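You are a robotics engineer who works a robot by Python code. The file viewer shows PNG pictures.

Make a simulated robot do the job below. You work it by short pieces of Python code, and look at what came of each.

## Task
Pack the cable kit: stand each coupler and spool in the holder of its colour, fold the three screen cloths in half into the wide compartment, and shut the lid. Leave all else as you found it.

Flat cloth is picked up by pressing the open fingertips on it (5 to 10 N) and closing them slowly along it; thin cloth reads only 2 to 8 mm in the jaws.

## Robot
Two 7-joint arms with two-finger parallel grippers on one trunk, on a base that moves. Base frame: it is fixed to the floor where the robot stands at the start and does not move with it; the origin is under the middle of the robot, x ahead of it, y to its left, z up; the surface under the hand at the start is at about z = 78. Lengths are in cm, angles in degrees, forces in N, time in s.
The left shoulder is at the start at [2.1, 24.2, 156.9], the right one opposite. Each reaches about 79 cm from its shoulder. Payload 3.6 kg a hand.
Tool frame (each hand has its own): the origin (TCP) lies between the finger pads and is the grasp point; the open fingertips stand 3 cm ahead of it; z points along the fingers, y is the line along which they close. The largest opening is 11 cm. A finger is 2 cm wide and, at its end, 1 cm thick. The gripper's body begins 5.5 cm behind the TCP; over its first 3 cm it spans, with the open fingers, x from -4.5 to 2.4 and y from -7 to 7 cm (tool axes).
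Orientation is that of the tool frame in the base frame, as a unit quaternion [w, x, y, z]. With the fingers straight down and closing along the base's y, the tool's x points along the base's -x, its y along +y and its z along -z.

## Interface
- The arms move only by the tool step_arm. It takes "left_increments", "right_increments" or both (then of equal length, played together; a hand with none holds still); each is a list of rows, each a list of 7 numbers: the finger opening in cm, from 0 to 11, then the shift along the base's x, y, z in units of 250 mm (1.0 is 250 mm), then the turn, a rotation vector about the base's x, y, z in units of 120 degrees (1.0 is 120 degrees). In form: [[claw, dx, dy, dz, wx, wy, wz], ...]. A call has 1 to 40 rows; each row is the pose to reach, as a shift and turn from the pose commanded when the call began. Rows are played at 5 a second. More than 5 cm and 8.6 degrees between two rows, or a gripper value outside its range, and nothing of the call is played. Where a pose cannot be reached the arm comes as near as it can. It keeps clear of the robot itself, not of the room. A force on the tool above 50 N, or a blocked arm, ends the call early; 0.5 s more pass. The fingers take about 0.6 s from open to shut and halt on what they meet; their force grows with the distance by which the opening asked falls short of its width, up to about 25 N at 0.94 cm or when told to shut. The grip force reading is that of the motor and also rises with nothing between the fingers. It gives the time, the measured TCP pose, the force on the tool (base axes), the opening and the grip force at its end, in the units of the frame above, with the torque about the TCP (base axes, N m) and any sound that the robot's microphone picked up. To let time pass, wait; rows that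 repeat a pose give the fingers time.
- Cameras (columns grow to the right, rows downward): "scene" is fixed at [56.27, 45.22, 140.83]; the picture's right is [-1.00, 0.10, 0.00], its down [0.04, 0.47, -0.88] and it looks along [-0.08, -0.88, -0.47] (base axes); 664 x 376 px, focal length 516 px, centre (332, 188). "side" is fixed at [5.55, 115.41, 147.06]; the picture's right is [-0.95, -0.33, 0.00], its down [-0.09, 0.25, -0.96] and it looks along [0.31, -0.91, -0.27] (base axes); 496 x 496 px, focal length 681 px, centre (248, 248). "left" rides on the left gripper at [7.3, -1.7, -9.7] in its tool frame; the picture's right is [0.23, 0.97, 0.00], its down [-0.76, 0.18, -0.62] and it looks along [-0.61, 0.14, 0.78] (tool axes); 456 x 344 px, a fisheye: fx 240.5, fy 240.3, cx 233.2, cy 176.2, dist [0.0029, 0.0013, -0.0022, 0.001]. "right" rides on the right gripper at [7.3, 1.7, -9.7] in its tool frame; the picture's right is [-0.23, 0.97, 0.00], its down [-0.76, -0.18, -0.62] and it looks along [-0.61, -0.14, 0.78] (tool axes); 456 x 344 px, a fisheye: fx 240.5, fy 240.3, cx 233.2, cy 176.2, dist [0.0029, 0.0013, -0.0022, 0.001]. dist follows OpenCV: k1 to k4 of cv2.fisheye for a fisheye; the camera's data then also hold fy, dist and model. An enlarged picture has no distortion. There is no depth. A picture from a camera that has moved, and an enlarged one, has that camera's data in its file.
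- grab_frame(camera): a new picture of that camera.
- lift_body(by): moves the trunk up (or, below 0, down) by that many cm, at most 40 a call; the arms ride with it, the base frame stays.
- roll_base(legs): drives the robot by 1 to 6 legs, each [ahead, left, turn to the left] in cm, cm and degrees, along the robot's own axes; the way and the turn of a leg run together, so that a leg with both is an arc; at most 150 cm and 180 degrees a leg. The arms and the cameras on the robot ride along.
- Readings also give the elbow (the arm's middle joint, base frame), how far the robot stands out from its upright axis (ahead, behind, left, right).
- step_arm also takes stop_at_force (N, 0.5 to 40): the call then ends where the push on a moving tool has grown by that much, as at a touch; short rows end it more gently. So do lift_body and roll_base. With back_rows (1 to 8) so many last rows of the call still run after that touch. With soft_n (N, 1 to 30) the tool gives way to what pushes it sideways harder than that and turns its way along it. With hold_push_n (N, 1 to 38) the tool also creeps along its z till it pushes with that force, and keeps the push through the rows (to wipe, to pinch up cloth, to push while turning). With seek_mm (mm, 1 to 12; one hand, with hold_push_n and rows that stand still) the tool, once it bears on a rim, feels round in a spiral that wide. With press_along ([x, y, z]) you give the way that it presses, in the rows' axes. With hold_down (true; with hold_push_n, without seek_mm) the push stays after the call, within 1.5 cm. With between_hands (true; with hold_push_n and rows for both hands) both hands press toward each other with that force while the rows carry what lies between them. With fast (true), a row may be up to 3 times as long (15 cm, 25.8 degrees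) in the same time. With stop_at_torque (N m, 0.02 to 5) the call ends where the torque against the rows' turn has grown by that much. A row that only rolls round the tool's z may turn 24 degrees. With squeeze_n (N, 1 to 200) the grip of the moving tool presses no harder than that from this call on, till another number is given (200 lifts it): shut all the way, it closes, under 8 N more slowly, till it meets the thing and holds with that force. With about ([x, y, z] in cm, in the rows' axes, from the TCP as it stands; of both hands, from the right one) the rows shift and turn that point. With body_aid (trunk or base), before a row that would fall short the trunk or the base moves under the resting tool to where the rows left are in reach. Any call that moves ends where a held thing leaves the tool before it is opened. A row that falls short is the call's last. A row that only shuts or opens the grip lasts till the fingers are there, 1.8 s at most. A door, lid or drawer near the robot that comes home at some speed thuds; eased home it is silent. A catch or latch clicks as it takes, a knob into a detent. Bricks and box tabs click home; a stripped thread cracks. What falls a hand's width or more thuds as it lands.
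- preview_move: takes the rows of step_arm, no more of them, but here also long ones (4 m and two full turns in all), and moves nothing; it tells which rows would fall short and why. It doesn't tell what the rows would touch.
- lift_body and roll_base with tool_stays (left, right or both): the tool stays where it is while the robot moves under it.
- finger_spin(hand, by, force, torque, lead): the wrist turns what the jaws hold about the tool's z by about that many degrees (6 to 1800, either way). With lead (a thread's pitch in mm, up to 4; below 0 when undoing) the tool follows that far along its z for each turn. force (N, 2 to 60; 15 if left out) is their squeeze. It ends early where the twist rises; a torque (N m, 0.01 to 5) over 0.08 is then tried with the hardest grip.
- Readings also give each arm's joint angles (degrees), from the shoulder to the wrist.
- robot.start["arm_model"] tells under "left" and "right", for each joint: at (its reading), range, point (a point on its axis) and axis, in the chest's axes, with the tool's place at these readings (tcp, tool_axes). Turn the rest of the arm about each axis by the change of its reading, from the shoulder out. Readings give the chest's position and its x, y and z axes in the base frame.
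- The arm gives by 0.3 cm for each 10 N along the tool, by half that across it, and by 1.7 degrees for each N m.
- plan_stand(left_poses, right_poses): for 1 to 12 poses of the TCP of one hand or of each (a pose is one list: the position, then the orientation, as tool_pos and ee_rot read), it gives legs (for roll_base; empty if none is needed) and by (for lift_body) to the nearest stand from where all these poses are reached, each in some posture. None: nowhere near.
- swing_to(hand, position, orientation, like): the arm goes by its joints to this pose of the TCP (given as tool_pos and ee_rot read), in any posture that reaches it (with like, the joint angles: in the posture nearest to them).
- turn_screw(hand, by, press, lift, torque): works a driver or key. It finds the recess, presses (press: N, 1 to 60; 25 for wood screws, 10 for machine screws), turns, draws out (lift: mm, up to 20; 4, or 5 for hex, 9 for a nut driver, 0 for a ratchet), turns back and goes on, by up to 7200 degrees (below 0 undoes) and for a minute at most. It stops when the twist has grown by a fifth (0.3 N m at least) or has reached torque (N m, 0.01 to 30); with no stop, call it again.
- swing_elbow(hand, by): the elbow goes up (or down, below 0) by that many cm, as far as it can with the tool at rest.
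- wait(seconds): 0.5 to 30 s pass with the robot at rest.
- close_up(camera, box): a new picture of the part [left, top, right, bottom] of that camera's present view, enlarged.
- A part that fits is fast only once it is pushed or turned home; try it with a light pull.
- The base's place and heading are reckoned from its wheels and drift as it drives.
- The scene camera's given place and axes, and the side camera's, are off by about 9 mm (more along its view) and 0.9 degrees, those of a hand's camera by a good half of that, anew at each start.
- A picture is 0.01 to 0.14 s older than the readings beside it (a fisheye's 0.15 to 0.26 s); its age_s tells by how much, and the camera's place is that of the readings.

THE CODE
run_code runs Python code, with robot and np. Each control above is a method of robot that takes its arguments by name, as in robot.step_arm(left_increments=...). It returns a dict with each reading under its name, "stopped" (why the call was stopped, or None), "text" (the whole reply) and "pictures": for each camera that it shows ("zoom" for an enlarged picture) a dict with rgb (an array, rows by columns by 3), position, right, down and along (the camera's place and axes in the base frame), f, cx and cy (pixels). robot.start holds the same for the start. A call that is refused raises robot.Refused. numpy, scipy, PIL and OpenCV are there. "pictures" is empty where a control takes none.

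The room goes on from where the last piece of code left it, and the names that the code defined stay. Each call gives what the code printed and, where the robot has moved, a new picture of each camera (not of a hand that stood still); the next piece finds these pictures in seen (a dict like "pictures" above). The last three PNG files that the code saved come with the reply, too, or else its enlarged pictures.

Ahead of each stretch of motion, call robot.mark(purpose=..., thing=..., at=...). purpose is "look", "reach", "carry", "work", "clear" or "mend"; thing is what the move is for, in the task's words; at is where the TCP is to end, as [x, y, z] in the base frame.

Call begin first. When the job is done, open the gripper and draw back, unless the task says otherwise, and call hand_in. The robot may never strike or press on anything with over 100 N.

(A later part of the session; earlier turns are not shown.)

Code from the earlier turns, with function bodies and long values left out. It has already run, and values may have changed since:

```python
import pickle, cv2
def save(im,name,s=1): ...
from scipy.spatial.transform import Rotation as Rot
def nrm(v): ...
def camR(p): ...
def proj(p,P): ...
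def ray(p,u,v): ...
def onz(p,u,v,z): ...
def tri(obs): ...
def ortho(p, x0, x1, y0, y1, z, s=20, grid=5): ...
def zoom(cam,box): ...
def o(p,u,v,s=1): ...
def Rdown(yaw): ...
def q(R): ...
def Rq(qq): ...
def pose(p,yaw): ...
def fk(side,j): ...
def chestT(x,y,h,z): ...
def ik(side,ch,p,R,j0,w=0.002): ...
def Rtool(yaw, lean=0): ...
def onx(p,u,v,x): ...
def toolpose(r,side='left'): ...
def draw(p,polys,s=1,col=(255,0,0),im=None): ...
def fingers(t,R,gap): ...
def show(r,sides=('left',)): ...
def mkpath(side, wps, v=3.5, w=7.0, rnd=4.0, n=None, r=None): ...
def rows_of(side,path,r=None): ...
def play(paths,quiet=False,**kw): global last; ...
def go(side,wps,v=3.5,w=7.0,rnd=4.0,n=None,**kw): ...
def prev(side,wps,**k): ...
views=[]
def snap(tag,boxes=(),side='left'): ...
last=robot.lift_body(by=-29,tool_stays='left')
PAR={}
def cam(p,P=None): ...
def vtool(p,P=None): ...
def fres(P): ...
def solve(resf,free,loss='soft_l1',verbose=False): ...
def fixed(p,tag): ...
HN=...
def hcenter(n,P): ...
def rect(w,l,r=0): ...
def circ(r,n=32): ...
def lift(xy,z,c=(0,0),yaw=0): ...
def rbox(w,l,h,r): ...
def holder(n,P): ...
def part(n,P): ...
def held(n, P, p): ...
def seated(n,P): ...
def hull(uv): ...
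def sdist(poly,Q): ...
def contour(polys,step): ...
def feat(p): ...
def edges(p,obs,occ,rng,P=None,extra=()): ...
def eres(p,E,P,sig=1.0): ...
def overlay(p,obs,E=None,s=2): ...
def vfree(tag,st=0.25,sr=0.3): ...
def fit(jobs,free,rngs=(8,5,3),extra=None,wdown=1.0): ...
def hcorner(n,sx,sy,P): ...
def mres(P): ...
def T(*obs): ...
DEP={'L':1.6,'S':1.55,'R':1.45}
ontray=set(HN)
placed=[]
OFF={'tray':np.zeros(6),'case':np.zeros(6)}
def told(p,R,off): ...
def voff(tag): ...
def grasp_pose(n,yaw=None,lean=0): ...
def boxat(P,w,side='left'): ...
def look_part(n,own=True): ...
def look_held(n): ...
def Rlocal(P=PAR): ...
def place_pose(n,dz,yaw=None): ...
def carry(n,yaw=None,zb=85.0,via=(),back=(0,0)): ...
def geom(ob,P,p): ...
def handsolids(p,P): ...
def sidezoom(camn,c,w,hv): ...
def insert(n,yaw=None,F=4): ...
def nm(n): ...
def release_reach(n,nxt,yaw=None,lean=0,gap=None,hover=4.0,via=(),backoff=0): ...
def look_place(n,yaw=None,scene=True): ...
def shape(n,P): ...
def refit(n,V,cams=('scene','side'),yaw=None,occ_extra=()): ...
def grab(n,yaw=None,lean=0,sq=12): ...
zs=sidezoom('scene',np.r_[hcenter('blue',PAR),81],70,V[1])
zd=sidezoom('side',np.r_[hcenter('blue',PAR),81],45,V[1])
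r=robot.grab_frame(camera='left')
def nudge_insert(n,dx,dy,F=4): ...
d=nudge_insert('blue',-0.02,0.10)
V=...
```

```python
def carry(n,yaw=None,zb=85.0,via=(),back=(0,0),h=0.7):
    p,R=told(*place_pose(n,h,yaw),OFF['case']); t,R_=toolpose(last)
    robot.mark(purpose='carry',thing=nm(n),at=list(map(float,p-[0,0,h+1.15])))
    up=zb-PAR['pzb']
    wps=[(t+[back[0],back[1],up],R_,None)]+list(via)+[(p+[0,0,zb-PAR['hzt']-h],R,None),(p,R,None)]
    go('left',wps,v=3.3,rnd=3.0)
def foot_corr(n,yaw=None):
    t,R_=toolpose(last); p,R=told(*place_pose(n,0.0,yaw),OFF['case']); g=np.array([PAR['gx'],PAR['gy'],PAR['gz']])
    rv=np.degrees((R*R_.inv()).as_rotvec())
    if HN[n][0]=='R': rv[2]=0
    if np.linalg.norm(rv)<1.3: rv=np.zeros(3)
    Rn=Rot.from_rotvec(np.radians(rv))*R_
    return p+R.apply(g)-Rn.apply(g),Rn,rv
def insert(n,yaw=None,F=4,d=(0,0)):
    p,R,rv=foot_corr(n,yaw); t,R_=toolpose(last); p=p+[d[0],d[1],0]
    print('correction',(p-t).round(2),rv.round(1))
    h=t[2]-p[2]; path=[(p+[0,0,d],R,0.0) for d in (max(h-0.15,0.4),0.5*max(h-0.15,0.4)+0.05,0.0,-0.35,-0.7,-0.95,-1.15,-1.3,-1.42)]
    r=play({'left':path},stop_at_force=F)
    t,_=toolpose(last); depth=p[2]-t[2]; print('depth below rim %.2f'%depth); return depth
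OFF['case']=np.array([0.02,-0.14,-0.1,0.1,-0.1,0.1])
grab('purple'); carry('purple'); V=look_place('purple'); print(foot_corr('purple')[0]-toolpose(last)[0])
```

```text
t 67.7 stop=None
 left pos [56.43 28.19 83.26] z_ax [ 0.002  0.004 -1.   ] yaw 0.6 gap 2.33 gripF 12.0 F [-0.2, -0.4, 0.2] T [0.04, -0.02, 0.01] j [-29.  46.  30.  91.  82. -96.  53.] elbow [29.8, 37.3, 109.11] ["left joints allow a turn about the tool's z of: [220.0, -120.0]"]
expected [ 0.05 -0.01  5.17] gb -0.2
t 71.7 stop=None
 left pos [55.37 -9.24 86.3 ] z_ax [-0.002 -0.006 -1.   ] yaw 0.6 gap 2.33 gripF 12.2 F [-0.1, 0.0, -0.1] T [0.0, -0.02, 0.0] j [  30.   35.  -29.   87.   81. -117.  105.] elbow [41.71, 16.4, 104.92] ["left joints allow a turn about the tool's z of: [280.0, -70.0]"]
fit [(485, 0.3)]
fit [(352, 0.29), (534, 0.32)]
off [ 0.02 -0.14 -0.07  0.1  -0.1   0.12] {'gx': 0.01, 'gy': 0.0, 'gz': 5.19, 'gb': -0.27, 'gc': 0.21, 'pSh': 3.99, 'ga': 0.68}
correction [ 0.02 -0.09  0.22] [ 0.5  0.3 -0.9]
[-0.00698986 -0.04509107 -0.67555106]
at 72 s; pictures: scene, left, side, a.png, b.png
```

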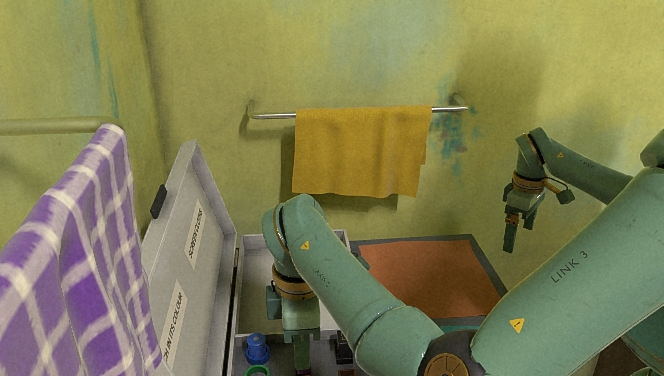

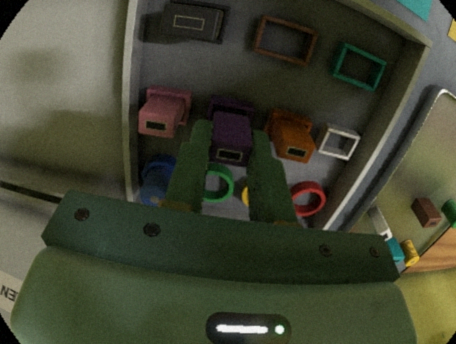

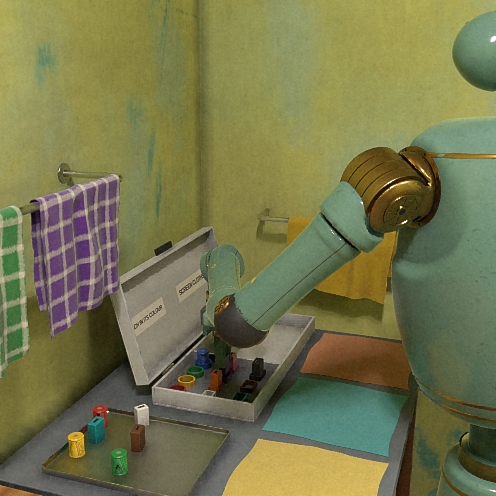

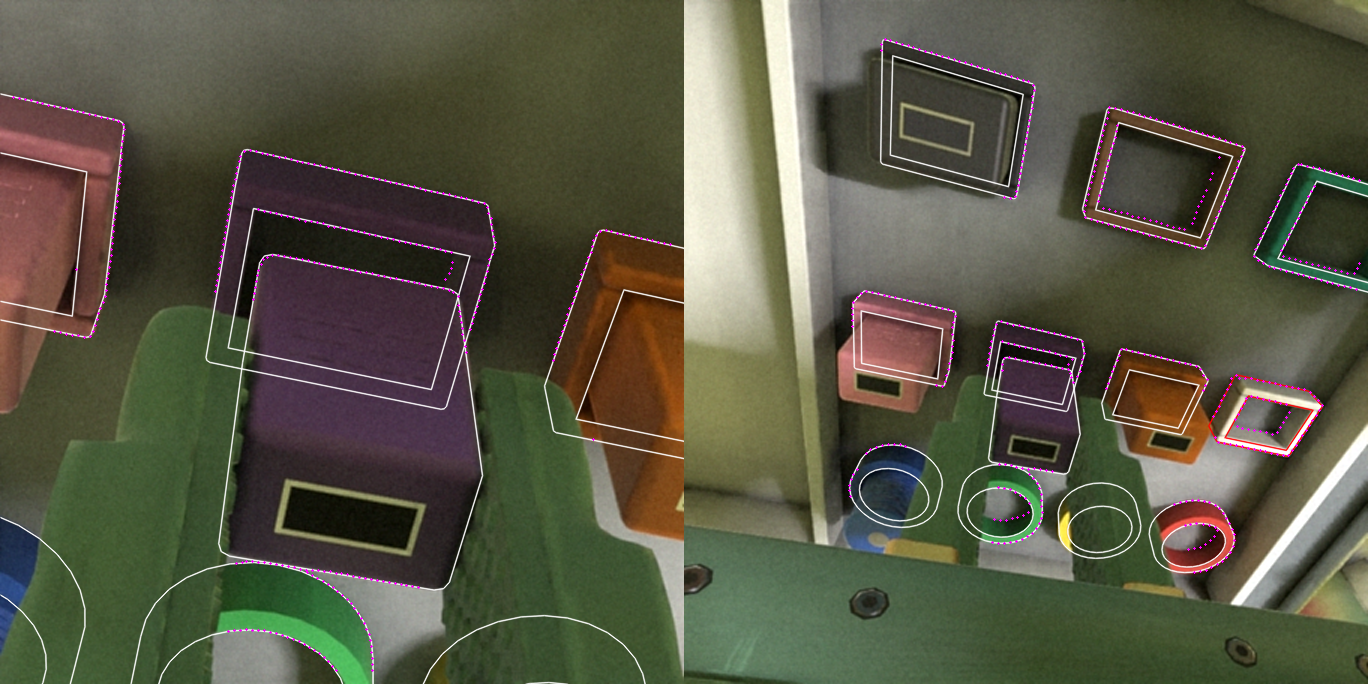

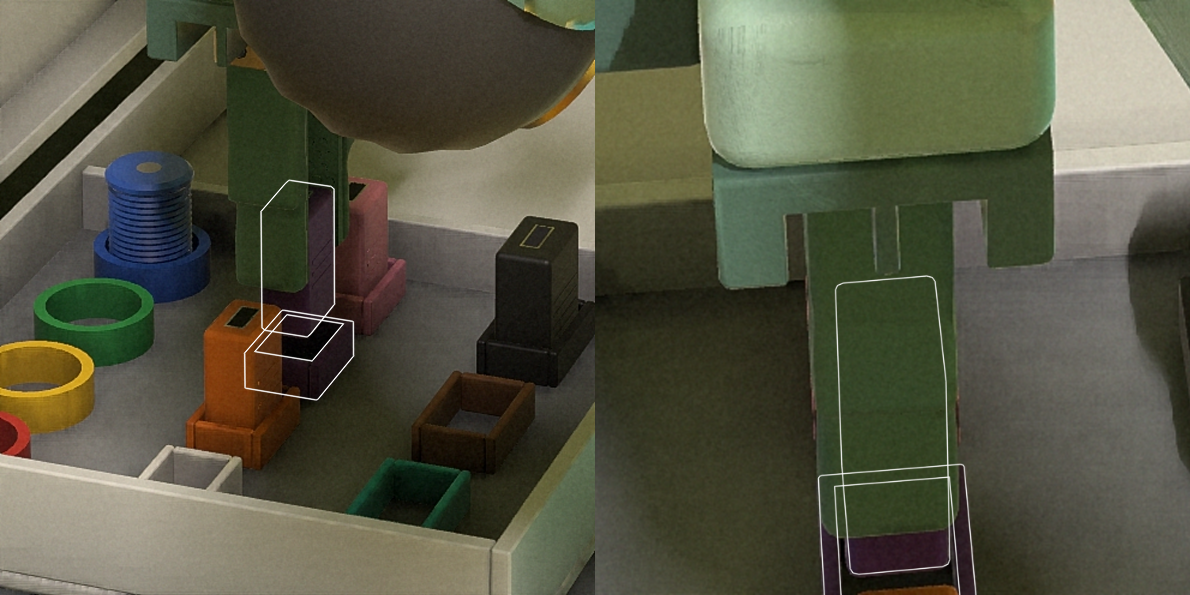

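```python
d=insert('purple')
if d>0.9: release_reach('purple','green',yaw=0); V=look_part('green')
```

```text
correction [-0.01 -0.05 -0.68] [0. 0. 0.]
t 74.2 stop=stopped in row 9 (left hand): the force on the tool changed by as much as was asked; the commanded pose now lies on the row's line, as far along as the tool got
 left pos [55.38 -9.41 84.5 ] z_ax [-0.002 -0.006 -1.   ] yaw 0.6 gap 2.33 gripF 12.4 F [0.2, -0.3, 1.6] T [0.02, 0.02, 0.0] j [  30.   33.  -29.   84.   77. -113.  102.] elbow [41.2, 15.9, 104.48] ["left joints allow a turn about the tool's z of: [270.0, -70.0]", "stopped in row 9 (left hand): the force on the tool changed by as much as was asked; the commanded pose now lies on the row's line, as far along as the tool got"]
depth below rim 1.12
t 78.3 stop=None
 left pos [60.24 26.56 87.25] z_ax [ 0.004  0.006 -1.   ] yaw 0.1 gap 4.43 gripF 0.2 F [-0.2, -0.1, 0.3] T [0.02, -0.03, 0.0] j [-29.  58.  26.  89.  91. -94.  58.] elbow [34.51, 37.89, 113.24] ["left joints allow a turn about the tool's z of: [230.0, -110.0]"]
fit [(168, 0.37)]
fit [(126, 0.82), (172, 0.44)]
off [ 0.1  -0.07  0.08 -0.12 -0.    0.17] green 60.32 26.53 0
at 78 s; pictures: scene, left, side, a.png
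```

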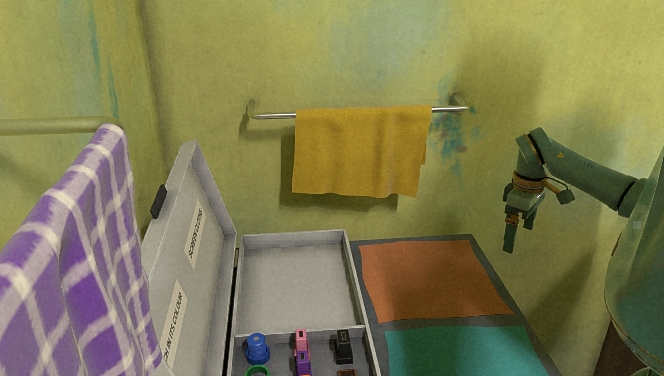

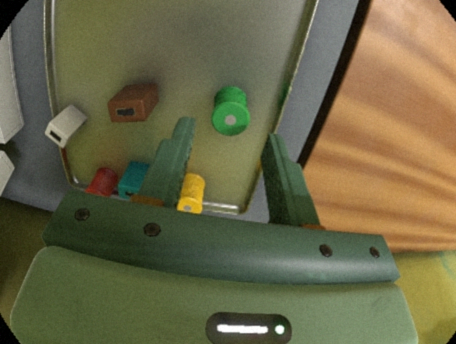

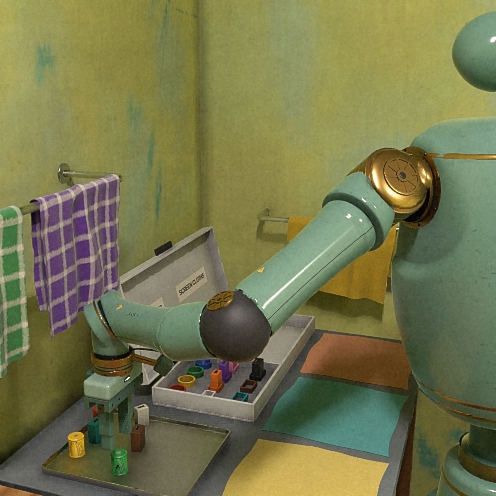

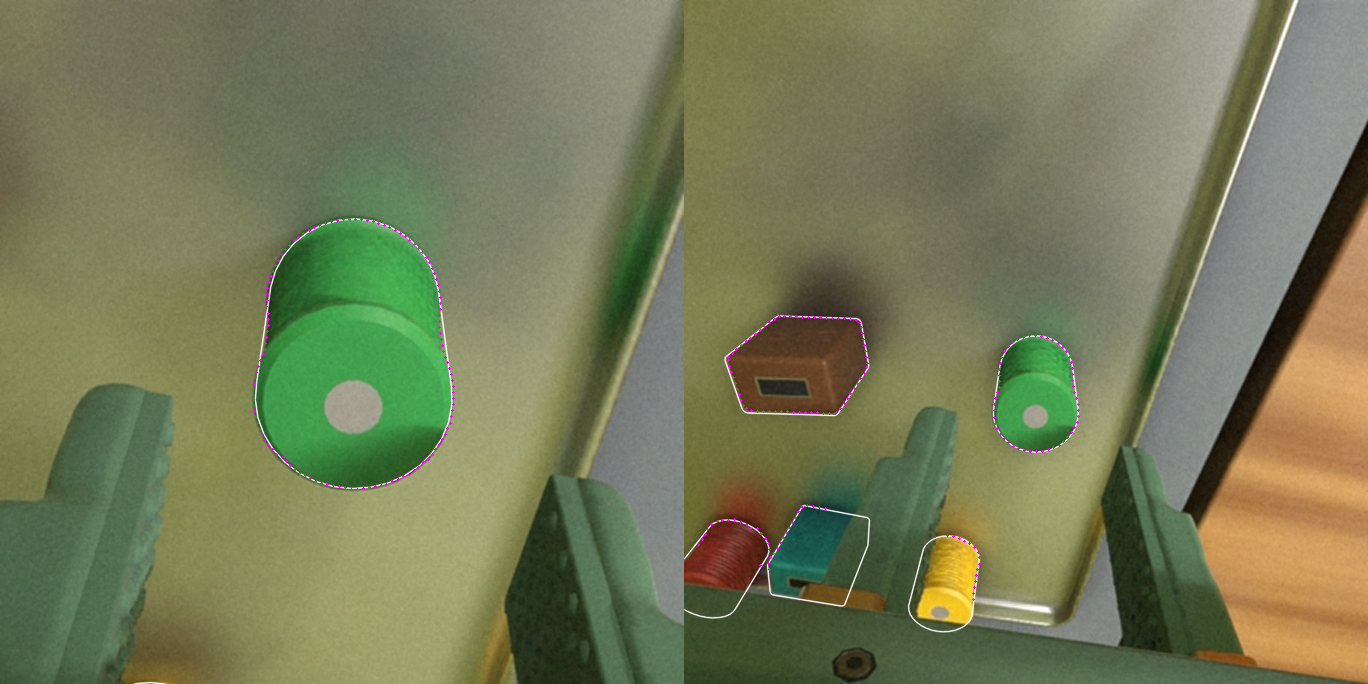

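```python
grab('green',yaw=0); carry('green',yaw=0,h=0.6); V=look_place('green',yaw=0); print(foot_corr('green',0)[0]-toolpose(last)[0])
```

```text
t 81.1 stop=None
 left pos [60.18 26.55 83.29] z_ax [ 0.  0. -1.] yaw -0.3 gap 2.69 gripF 12.6 F [-0.4, -0.6, 1.7] T [0.0, 0.01, 0.01] j [-23.  55.  20.  83.  86. -89.  52.] elbow [34.49, 36.6, 111.22] ["left joints allow a turn about the tool's z of: [220.0, -120.0]"]
expected [0.06 0.13 5.24] gb 0.1
t 85.0 stop=None
 left pos [62.32 -9.24 86.21] z_ax [-0.    -0.004 -1.   ] yaw -0.1 gap 2.68 gripF 12.0 F [-0.1, 0.0, 0.2] T [0.01, -0.01, -0.01] j [  40.   34.  -30.   69.   78. -110.   90.] elbow [43.99, 13.2, 107.21] ["left joints allow a turn about the tool's z of: [260.0, -80.0]"]
fit [(392, 0.25)]
fit [(400, 0.43), (496, 0.31)]
off [ 0.09 -0.2  -0.02  0.18  0.34 -0.22] {'gx': 0.14, 'gy': 0.03, 'gz': 5.18, 'gb': 0.42, 'gc': -0.31, 'pRh': 3.69}
correction [-0.09  0.06  0.27] [-0.3 -0.8  0.3]
[-0.0232874   0.03757738 -0.63554898]
at 85 s; pictures: scene, left, side, a.png, b.png
```

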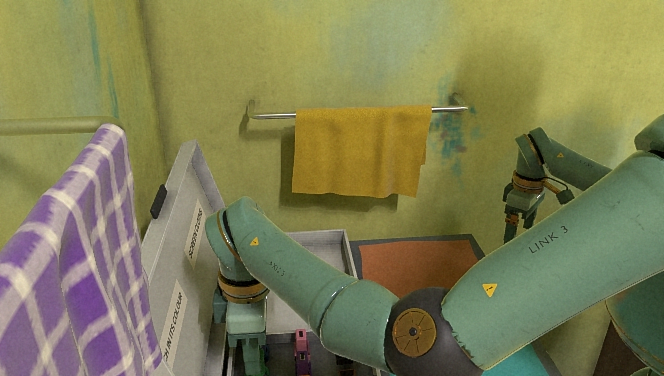

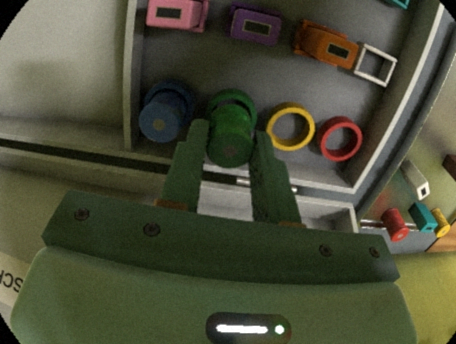

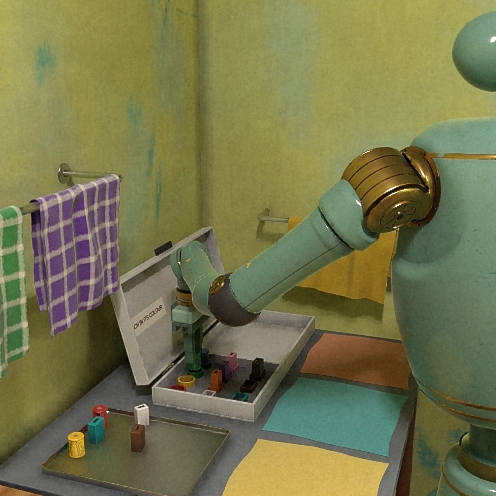

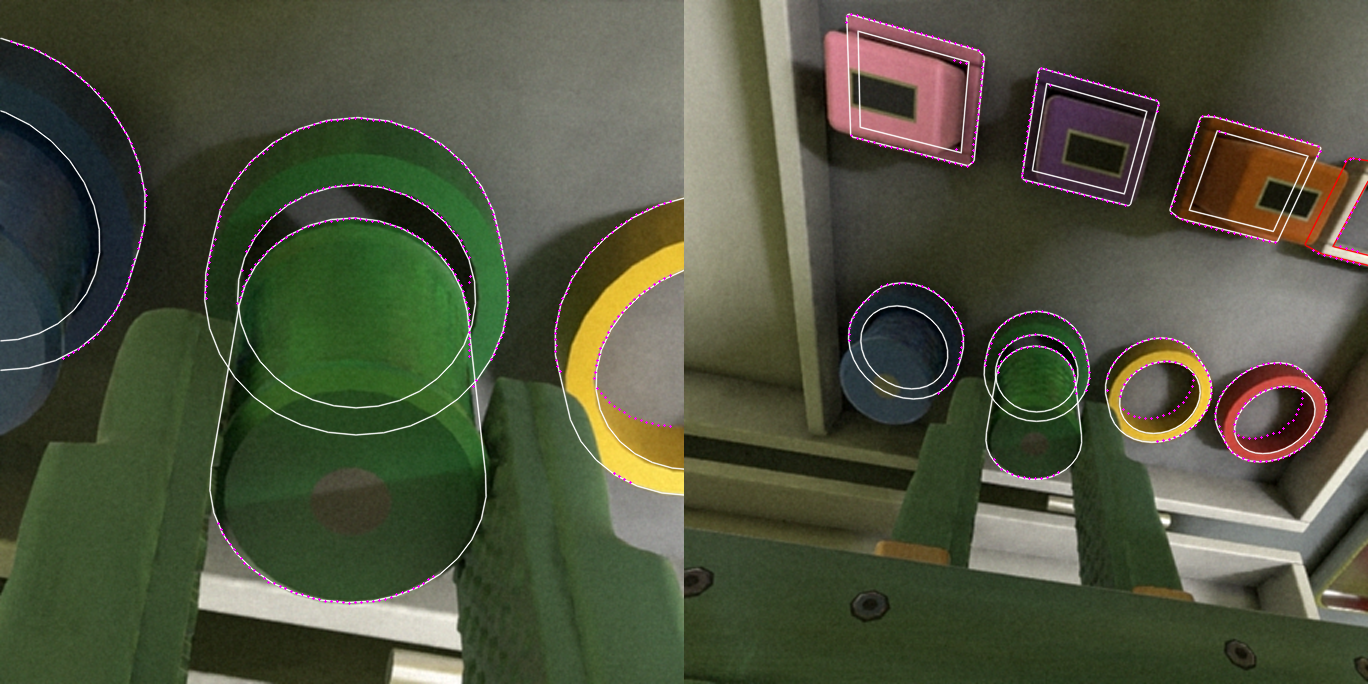

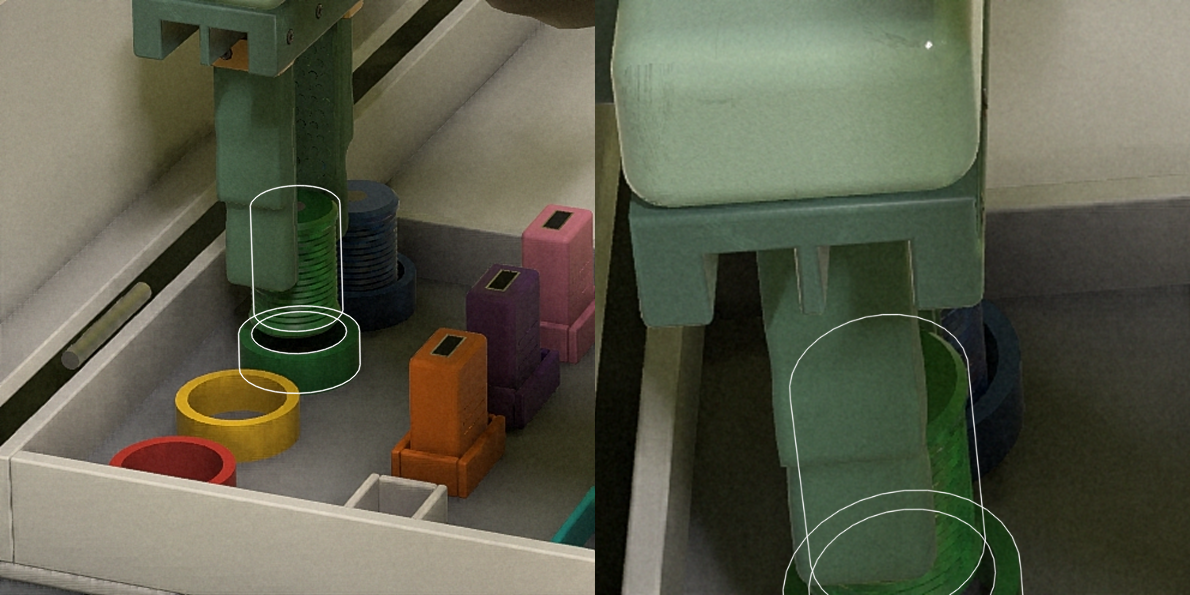

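```python
def refit(n,V,cams=('scene','side'),yaw=None,sgb=0.2):
    G=[('g',n)];k=HN[n][0]; c=np.r_[hcenter(n,PAR),81.5]
    Z=[sidezoom(cn,c,112 if cn=='scene' else 84,V[1]) for cn in cams]
    occ=[('s',m) for m in placed]
    fg={'gx':(PAR['gx'],0.15),'gy':(0,0.1),'gz':(PAR['gz'],0.2),'gb':(PAR['gb'],sgb),'gc':(0,0.2),'p%sh'%k:({'R':3.68,'S':4.0,'L':4.0}[k],0.1)}
    if k!='R': fg['ga']=(0,3)
    E,_=fit([(V[1],G,occ)]+[(z,G,occ) for z in Z],fg,rngs=(6,4,2))
    print({k:round(PAR[k],2) for k in fg},'corr',(foot_corr(n,yaw)[0]-toolpose(last)[0]).round(2))
    ims=[cv2.resize(overlay(V[1],G,E[0]),(600,600))]
    for z,e in zip(Z,E[1:]):
        im=overlay(z,G,e); im=im[:,288:1040] if im.shape[1]>im.shape[0] else im[248:744,248:744]; ims.append(cv2.resize(im,(600,600)))
    save(np.hstack(ims),'c.png')
PAR.update(gz=5.3,gx=0.09,gb=0.1)
refit('green',V,cams=('side',),yaw=0)
```

```text
fit [(108, 0.52), (45, 0.49)]
{'gx': 0.06, 'gy': 0.04, 'gz': 5.4, 'gb': 0.4, 'gc': -0.28, 'pRh': 3.79} corr [-0.11  0.03 -0.42]
at 85 s; pictures: c.png
```

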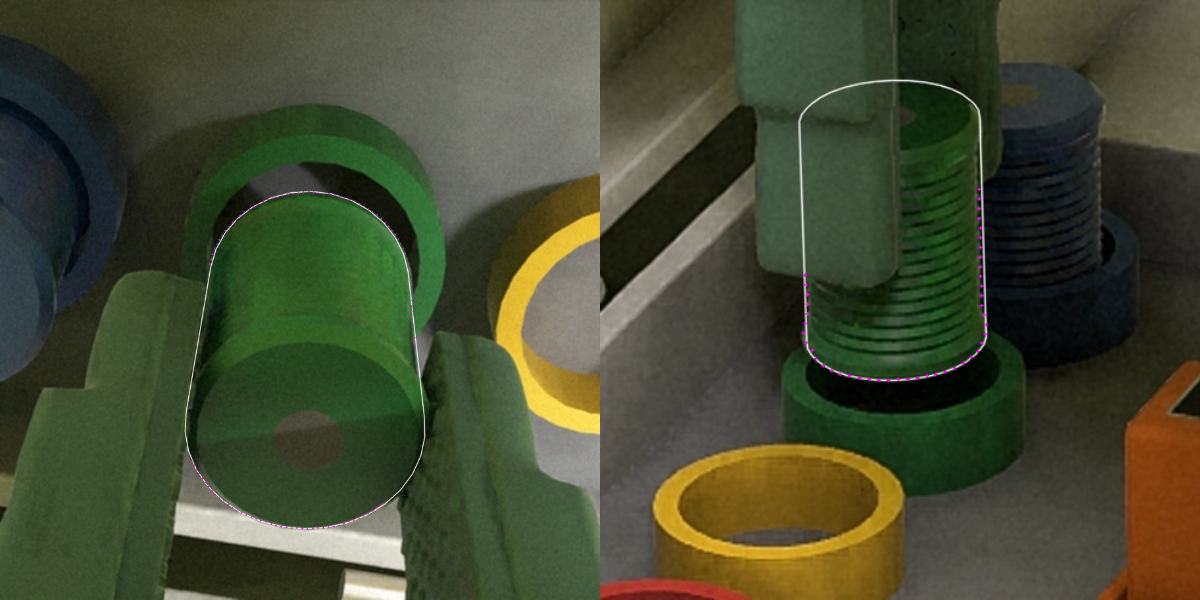

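```python
d=insert('green',yaw=0,d=(0.02,0))
PAR.update(pRh=3.66,pLh=3.95)
if d>0.9: release_reach('green','brown'); V=look_part('brown')
```

```text
correction [-0.09  0.03 -0.42] [0. 0. 0.]
t 87.0 stop=None
 left pos [62.19 -9.27 84.57] z_ax [ 0.  0. -1.] yaw -0.3 gap 2.68 gripF 11.9 F [-0.7, -0.2, 3.4] T [0.06, 0.06, 0.01] j [  39.   32.  -30.   66.   76. -106.   87.] elbow [43.71, 12.8, 106.82] ["left joints allow a turn about the tool's z of: [260.0, -160.0]"]
depth below rim 1.22
t 90.5 stop=None
 left pos [60.84 18.93 87.39] z_ax [ 0.004 -0.002 -1.   ] yaw 10.7 gap 4.68 gripF 0.1 F [0.1, -0.1, 0.1] T [0.02, 0.0, 0.01] j [-17.  64.   8.  92.  92. -91.  80.] elbow [38.5, 35.8, 114.4] ["left joints allow a turn about the tool's z of: [250.0, -90.0]"]
fit [(162, 0.23)]
fit [(136, 0.32), (164, 0.27)]
off [ 0.16 -0.05  0.04 -0.26  0.36 -0.06] brown 60.94 18.8 10.7
at 90 s; pictures: scene, left, side, a.png
```

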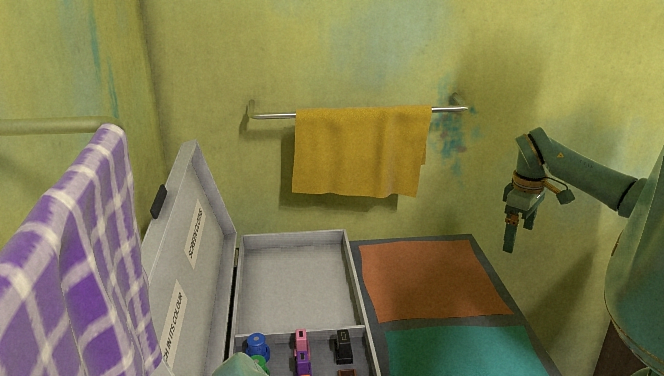

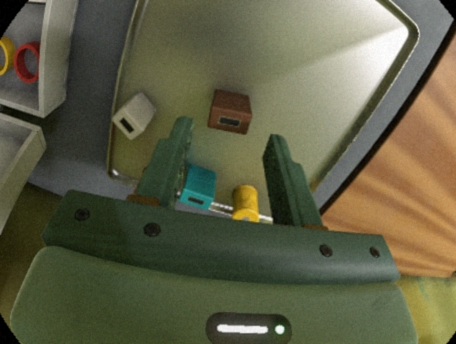

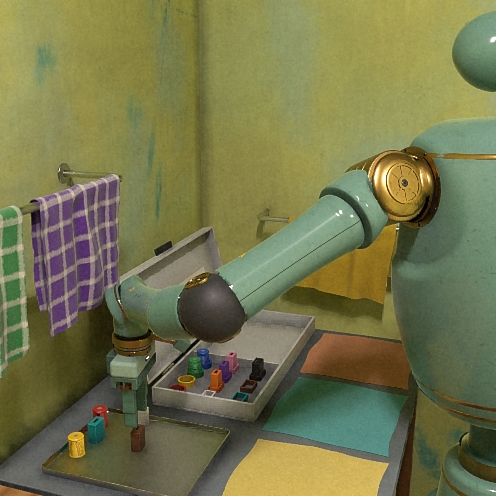

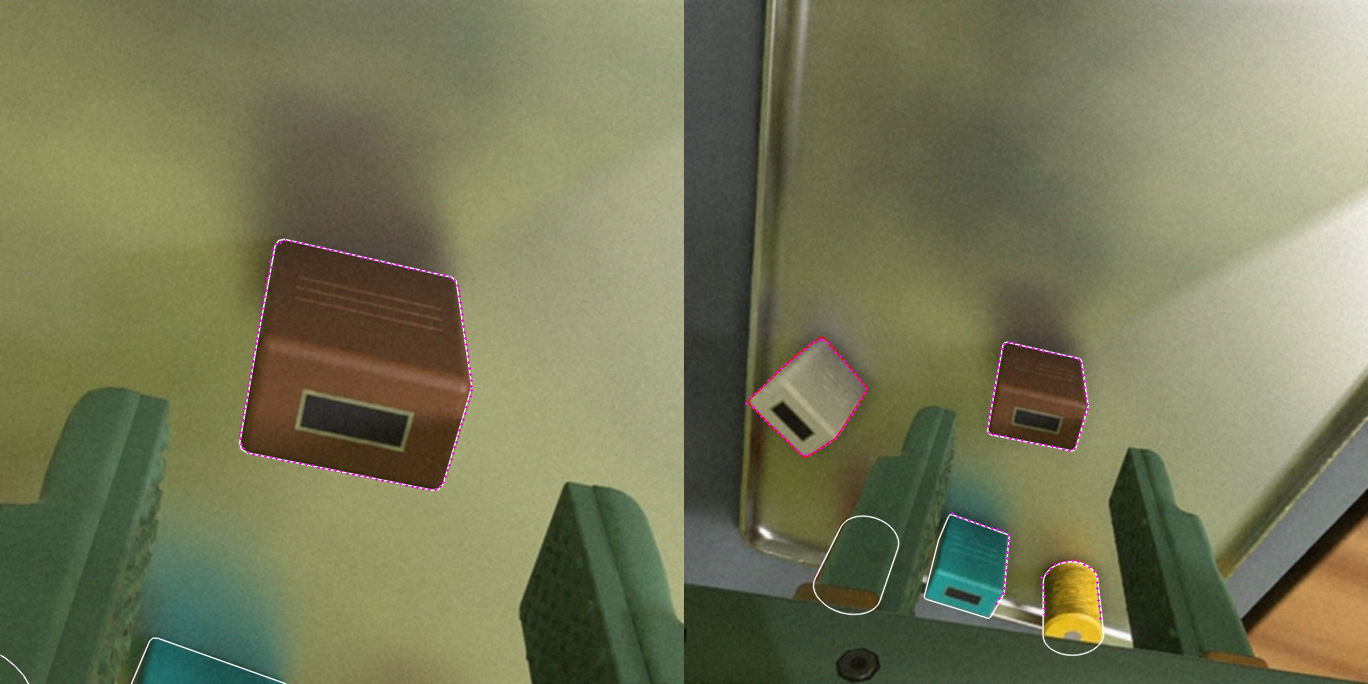

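```python
OFF['case']=np.array([0.02,-0.15,-0.09,0.1,0.0,0.1])
grab('brown'); carry('brown'); V=look_place('brown'); print(foot_corr('brown')[0]-toolpose(last)[0])
```

```text
t 93.3 stop=None
 left pos [60.74 18.82 83.35] z_ax [ 0.003  0.006 -1.   ] yaw 10.7 gap 2.93 gripF 11.9 F [0.0, -0.3, 0.1] T [0.03, -0.03, 0.01] j [-11.  60.   1.  86.  86. -88.  77.] elbow [38.11, 34.31, 111.8] ["left joints allow a turn about the tool's z of: [240.0, -210.0]"]
expected [-0.    0.04  5.27] gb -0.2
t 96.7 stop=None
 left pos [48.91 -7.   86.42] z_ax [-0.004 -0.006 -1.   ] yaw 0.5 gap 2.93 gripF 11.6 F [0.0, -0.2, 0.1] T [0.03, -0.01, 0.01] j [  23.   41.  -34.  103.   83. -116.  117.] elbow [41.01, 20.9, 105.3] ["left joints allow a turn about the tool's z of: [290.0, -90.0]"]
fit [(203, 0.19)]
fit [(415, 0.28), (250, 0.2)]
off [ 0.02 -0.17 -0.09  0.06 -0.08  0.14] {'gx': 0.03, 'gy': 0.02, 'gz': 5.2, 'gb': -0.26, 'gc': 0.14, 'pLh': 3.94, 'ga': -0.23}
correction [ 0.05 -0.05  0.13] [0.4 0.1 0.1]
[ 0.03832342 -0.01505024 -0.76520216]
at 97 s; pictures: scene, left, side, a.png, b.png
```

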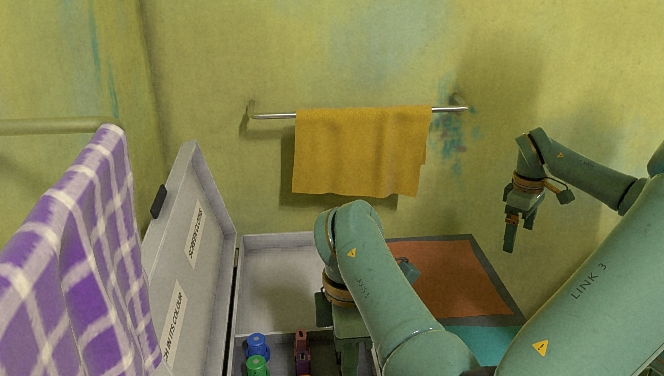

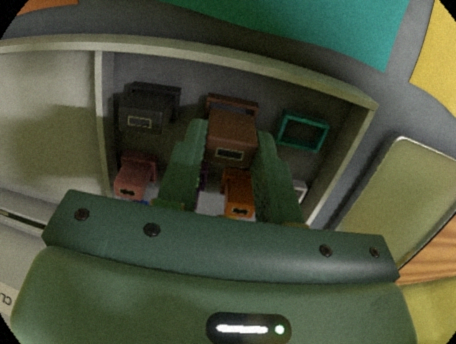

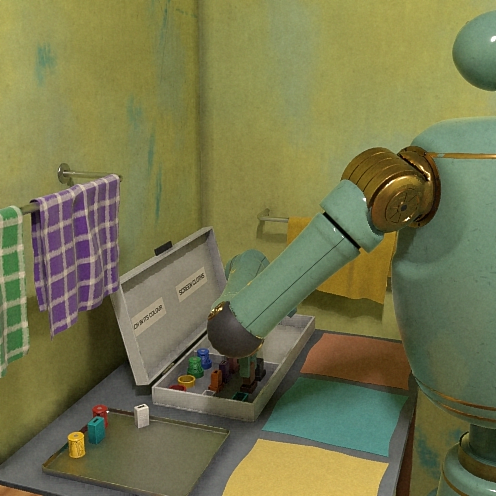

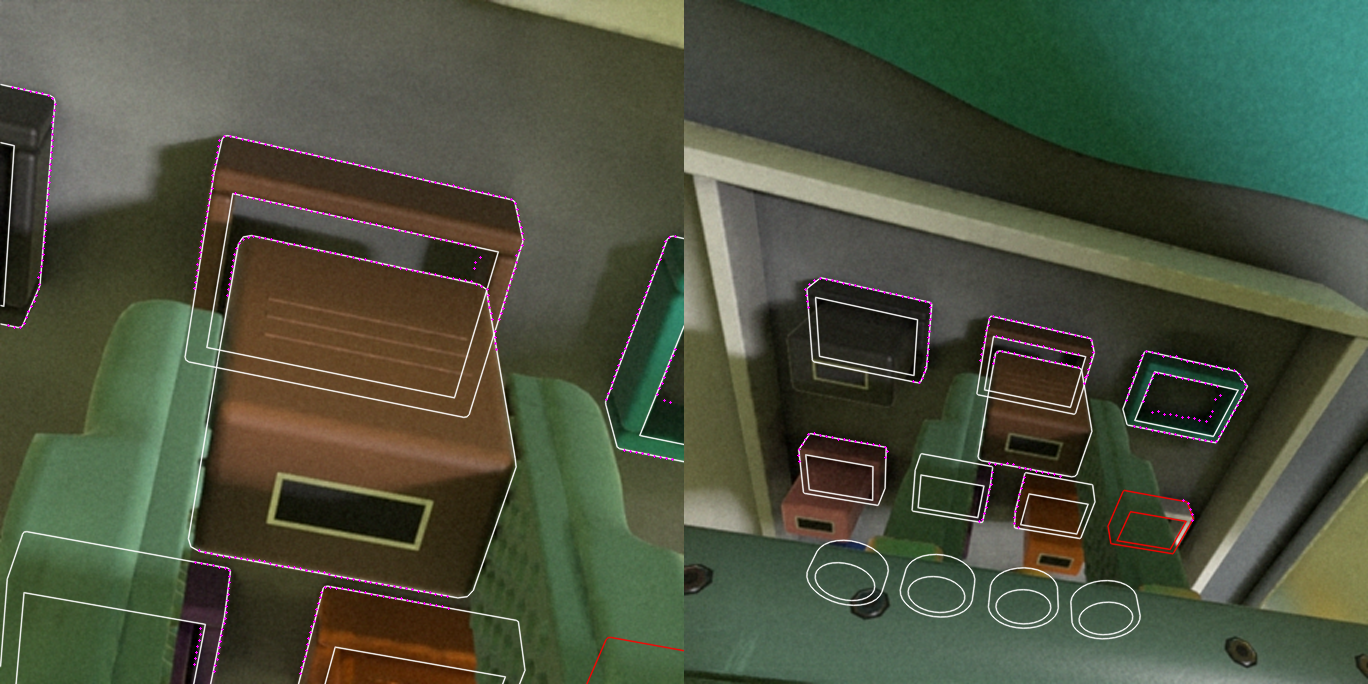

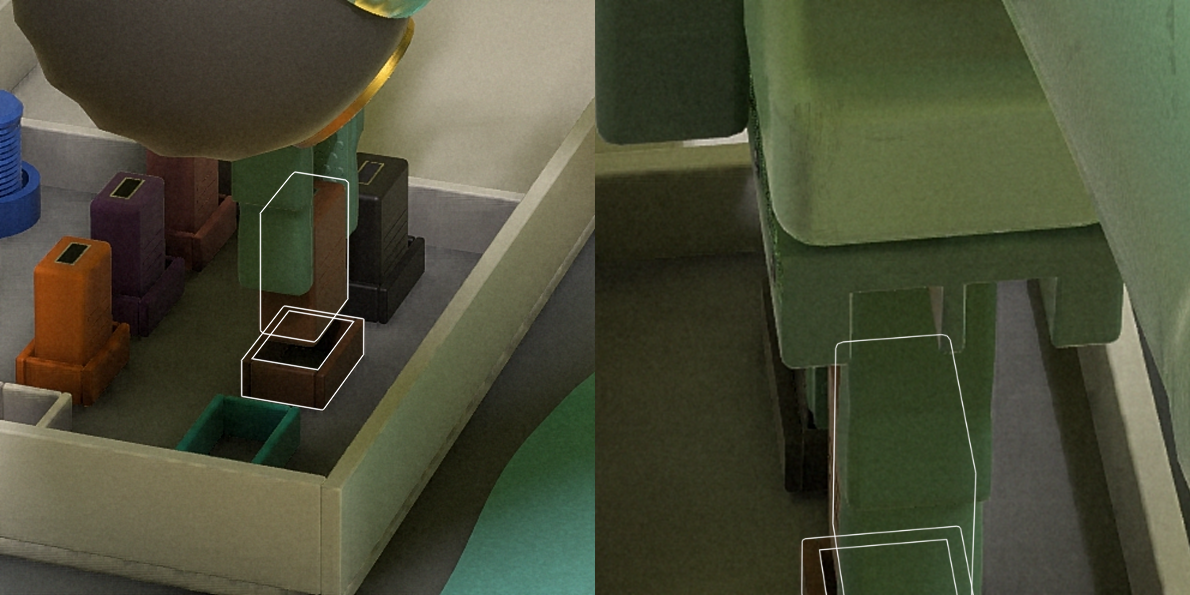

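```python
PAR.update(gz=5.33,gx=-0.02)
d=insert('brown')
DEP['S']=1.45
if d>0.9: release_reach('brown','white',lean=12); V=look_part('white')
```

```text
correction [-0.01 -0.01 -0.63] [0. 0. 0.]
t 99.1 stop=stopped in row 9 (left hand): the force on the tool changed by as much as was asked; the commanded pose now lies on the row's line, as far along as the tool got
 left pos [48.95 -7.02 84.64] z_ax [-0.004 -0.006 -1.   ] yaw 0.5 gap 2.93 gripF 12.3 F [-0.1, 0.1, 1.6] T [0.02, -0.03, 0.01] j [  21.   40.  -33.  100.   80. -113.  114.] elbow [40.2, 20.6, 104.4] ["left joints allow a turn about the tool's z of: [290.0, -60.0]", "stopped in row 9 (left hand): the force on the tool changed by as much as was asked; the commanded pose now lies on the row's line, as far along as the tool got"]
depth below rim 1.15
t 102.3 stop=None
 left pos [63.22 12.23 87.59] z_ax [ 0.177 -0.114 -0.978] yaw -35.0 gap 4.03 gripF 0.1 F [0.0, -0.2, 0.2] T [0.03, 0.01, 0.01] j [ -7.  63.  -2.  94.  81. -79.  38.] elbow [39.72, 33.91, 113.3] ["left joints allow a turn about the tool's z of: [210.0, -270.0]"]
fit [(134, 0.23)]
fit [(126, 0.36), (136, 0.27)]
off [ 0.06  0.06  0.31 -0.04  0.61 -0.09] white 64.11 11.62 -35.1
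at 102 s; pictures: scene, left, side, a.png
```

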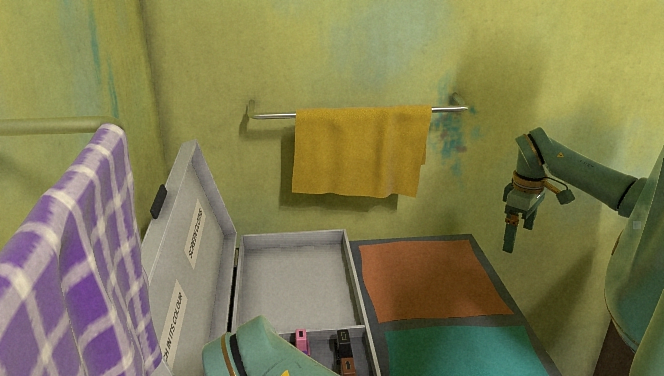

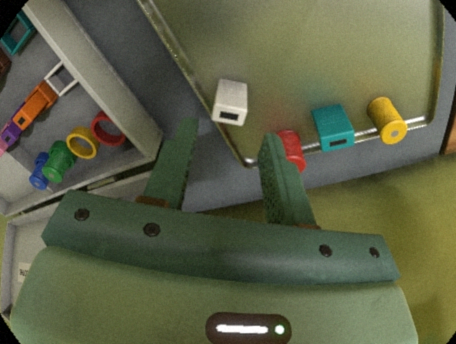

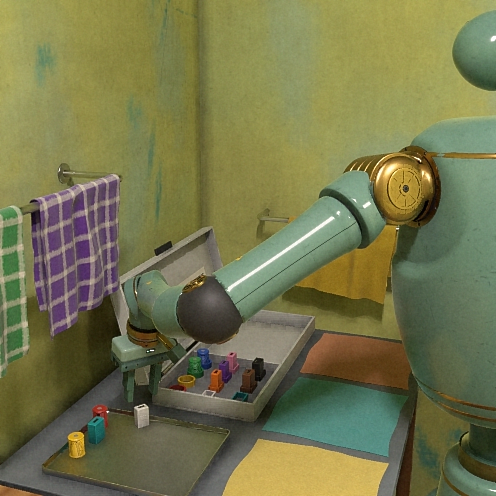

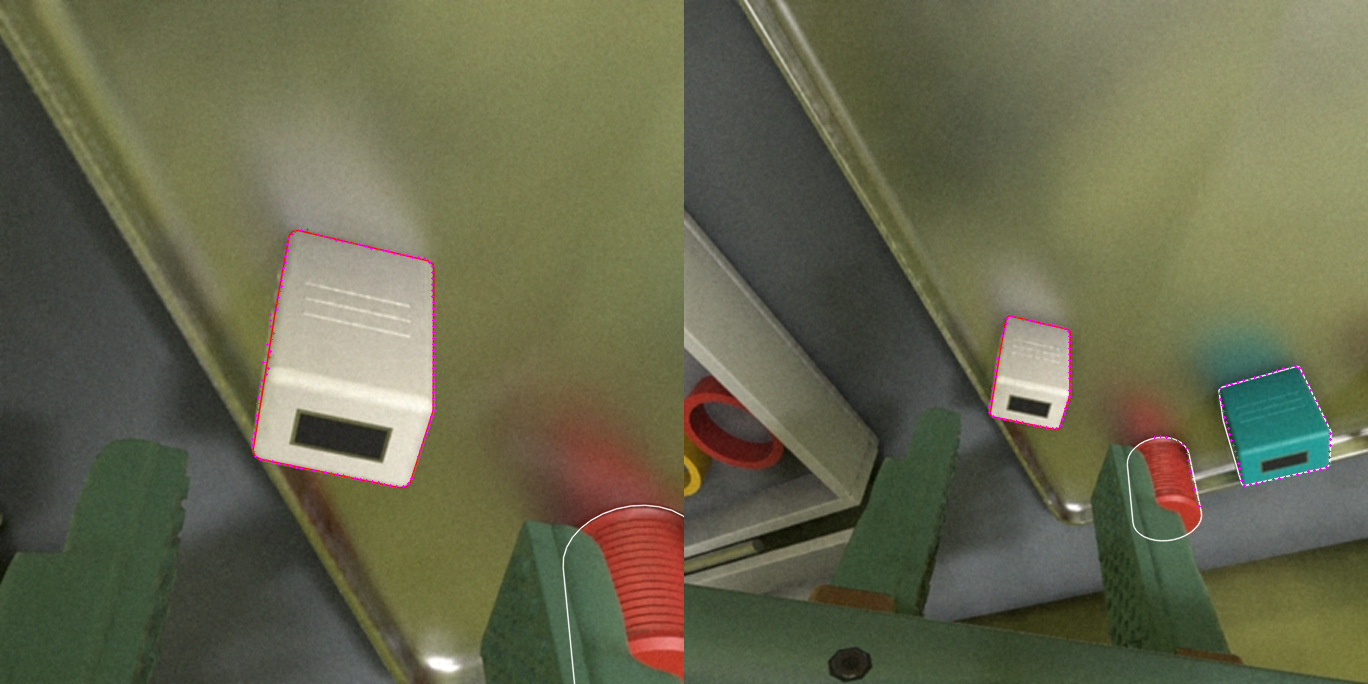

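```python
def refit_part(n,V):
    tag=V[0]['tag']; obs=[('p',m) for m in ontray]; oth=[x for x in obs if x[1]!=n]; k=HN[n][0]
    fr={tag+'_%d'%i:([0.05,0,0.05,0,0.2,0][i],[0.2,0.2,0.01,0.25,0.25,0.25][i]) for i in range(6)}
    fr.update({'px_'+n:(PAR['px_'+n],0.06),'py_'+n:(PAR['py_'+n],0.06),'p%sh'%k:(PAR['p%sh'%k],0.1)})
    if k!='R': fr['pa_'+n]=(PAR['pa_'+n],3)
    E,_=fit([(V[1],[('p',n)],oth),(V[2],obs,[])],fr,rngs=(4,3))
    OFF['tray']=voff(tag); print('off',OFF['tray'].round(2),n,round(PAR['px_'+n],2),round(PAR['py_'+n],2),round(PAR.get('pa_'+n,0),1),round(PAR['p%sh'%k],2))
refit_part('white',V)
grab('white',lean=12); carry('white',back=(-1.5,0)); V=look_place('white'); print(foot_corr('white')[0]-toolpose(last)[0])
```

```text
fit [(127, 0.17), (136, 0.29)]
off [0.15 0.06 0.06 0.13 0.05 0.03] white 64.16 11.69 -35.1 3.88
t 106.5 stop=None
 left pos [63.58 11.86 83.62] z_ax [ 0.172 -0.123 -0.977] yaw -35.0 gap 2.33 gripF 11.9 F [-0.2, -1.1, 2.5] T [0.02, -0.02, 0.01] j [ -2.  58.  -6.  87.  76. -76.  32.] elbow [39.19, 32.09, 110.62] ["left joints allow a turn about the tool's z of: [200.0, -270.0]"]
expected [0.72 0.05 5.53] gb 12.2
t 109.2 stop=None
 left pos [5.477e+01 5.000e-02 8.655e+01] z_ax [ 0.209 -0.001 -0.978] yaw 0.3 gap 2.33 gripF 11.9 F [0.0, 0.0, 0.0] T [0.0, 0.0, 0.01] j [  10.   49.  -22.  107.   69. -105.  105.] elbow [39.7, 26.8, 106.7] ["left joints allow a turn about the tool's z of: [280.0, -110.0]"]
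fit [(390, 0.28)]
fit [(343, 0.25), (450, 0.29)]
off [-0.03 -0.09 -0.09 -0.1  -0.21  0.02] {'gx': 0.78, 'gy': 0.0, 'gz': 5.46, 'gb': 12.09, 'gc': 0.54, 'pSh': 3.96, 'ga': -0.58}
correction [ 0.17 -0.22  0.31] [0.8 0.2 0.7]
[ 0.15425342 -0.14099663 -0.59403405]
at 109 s; pictures: scene, left, side, a.png, b.png
```

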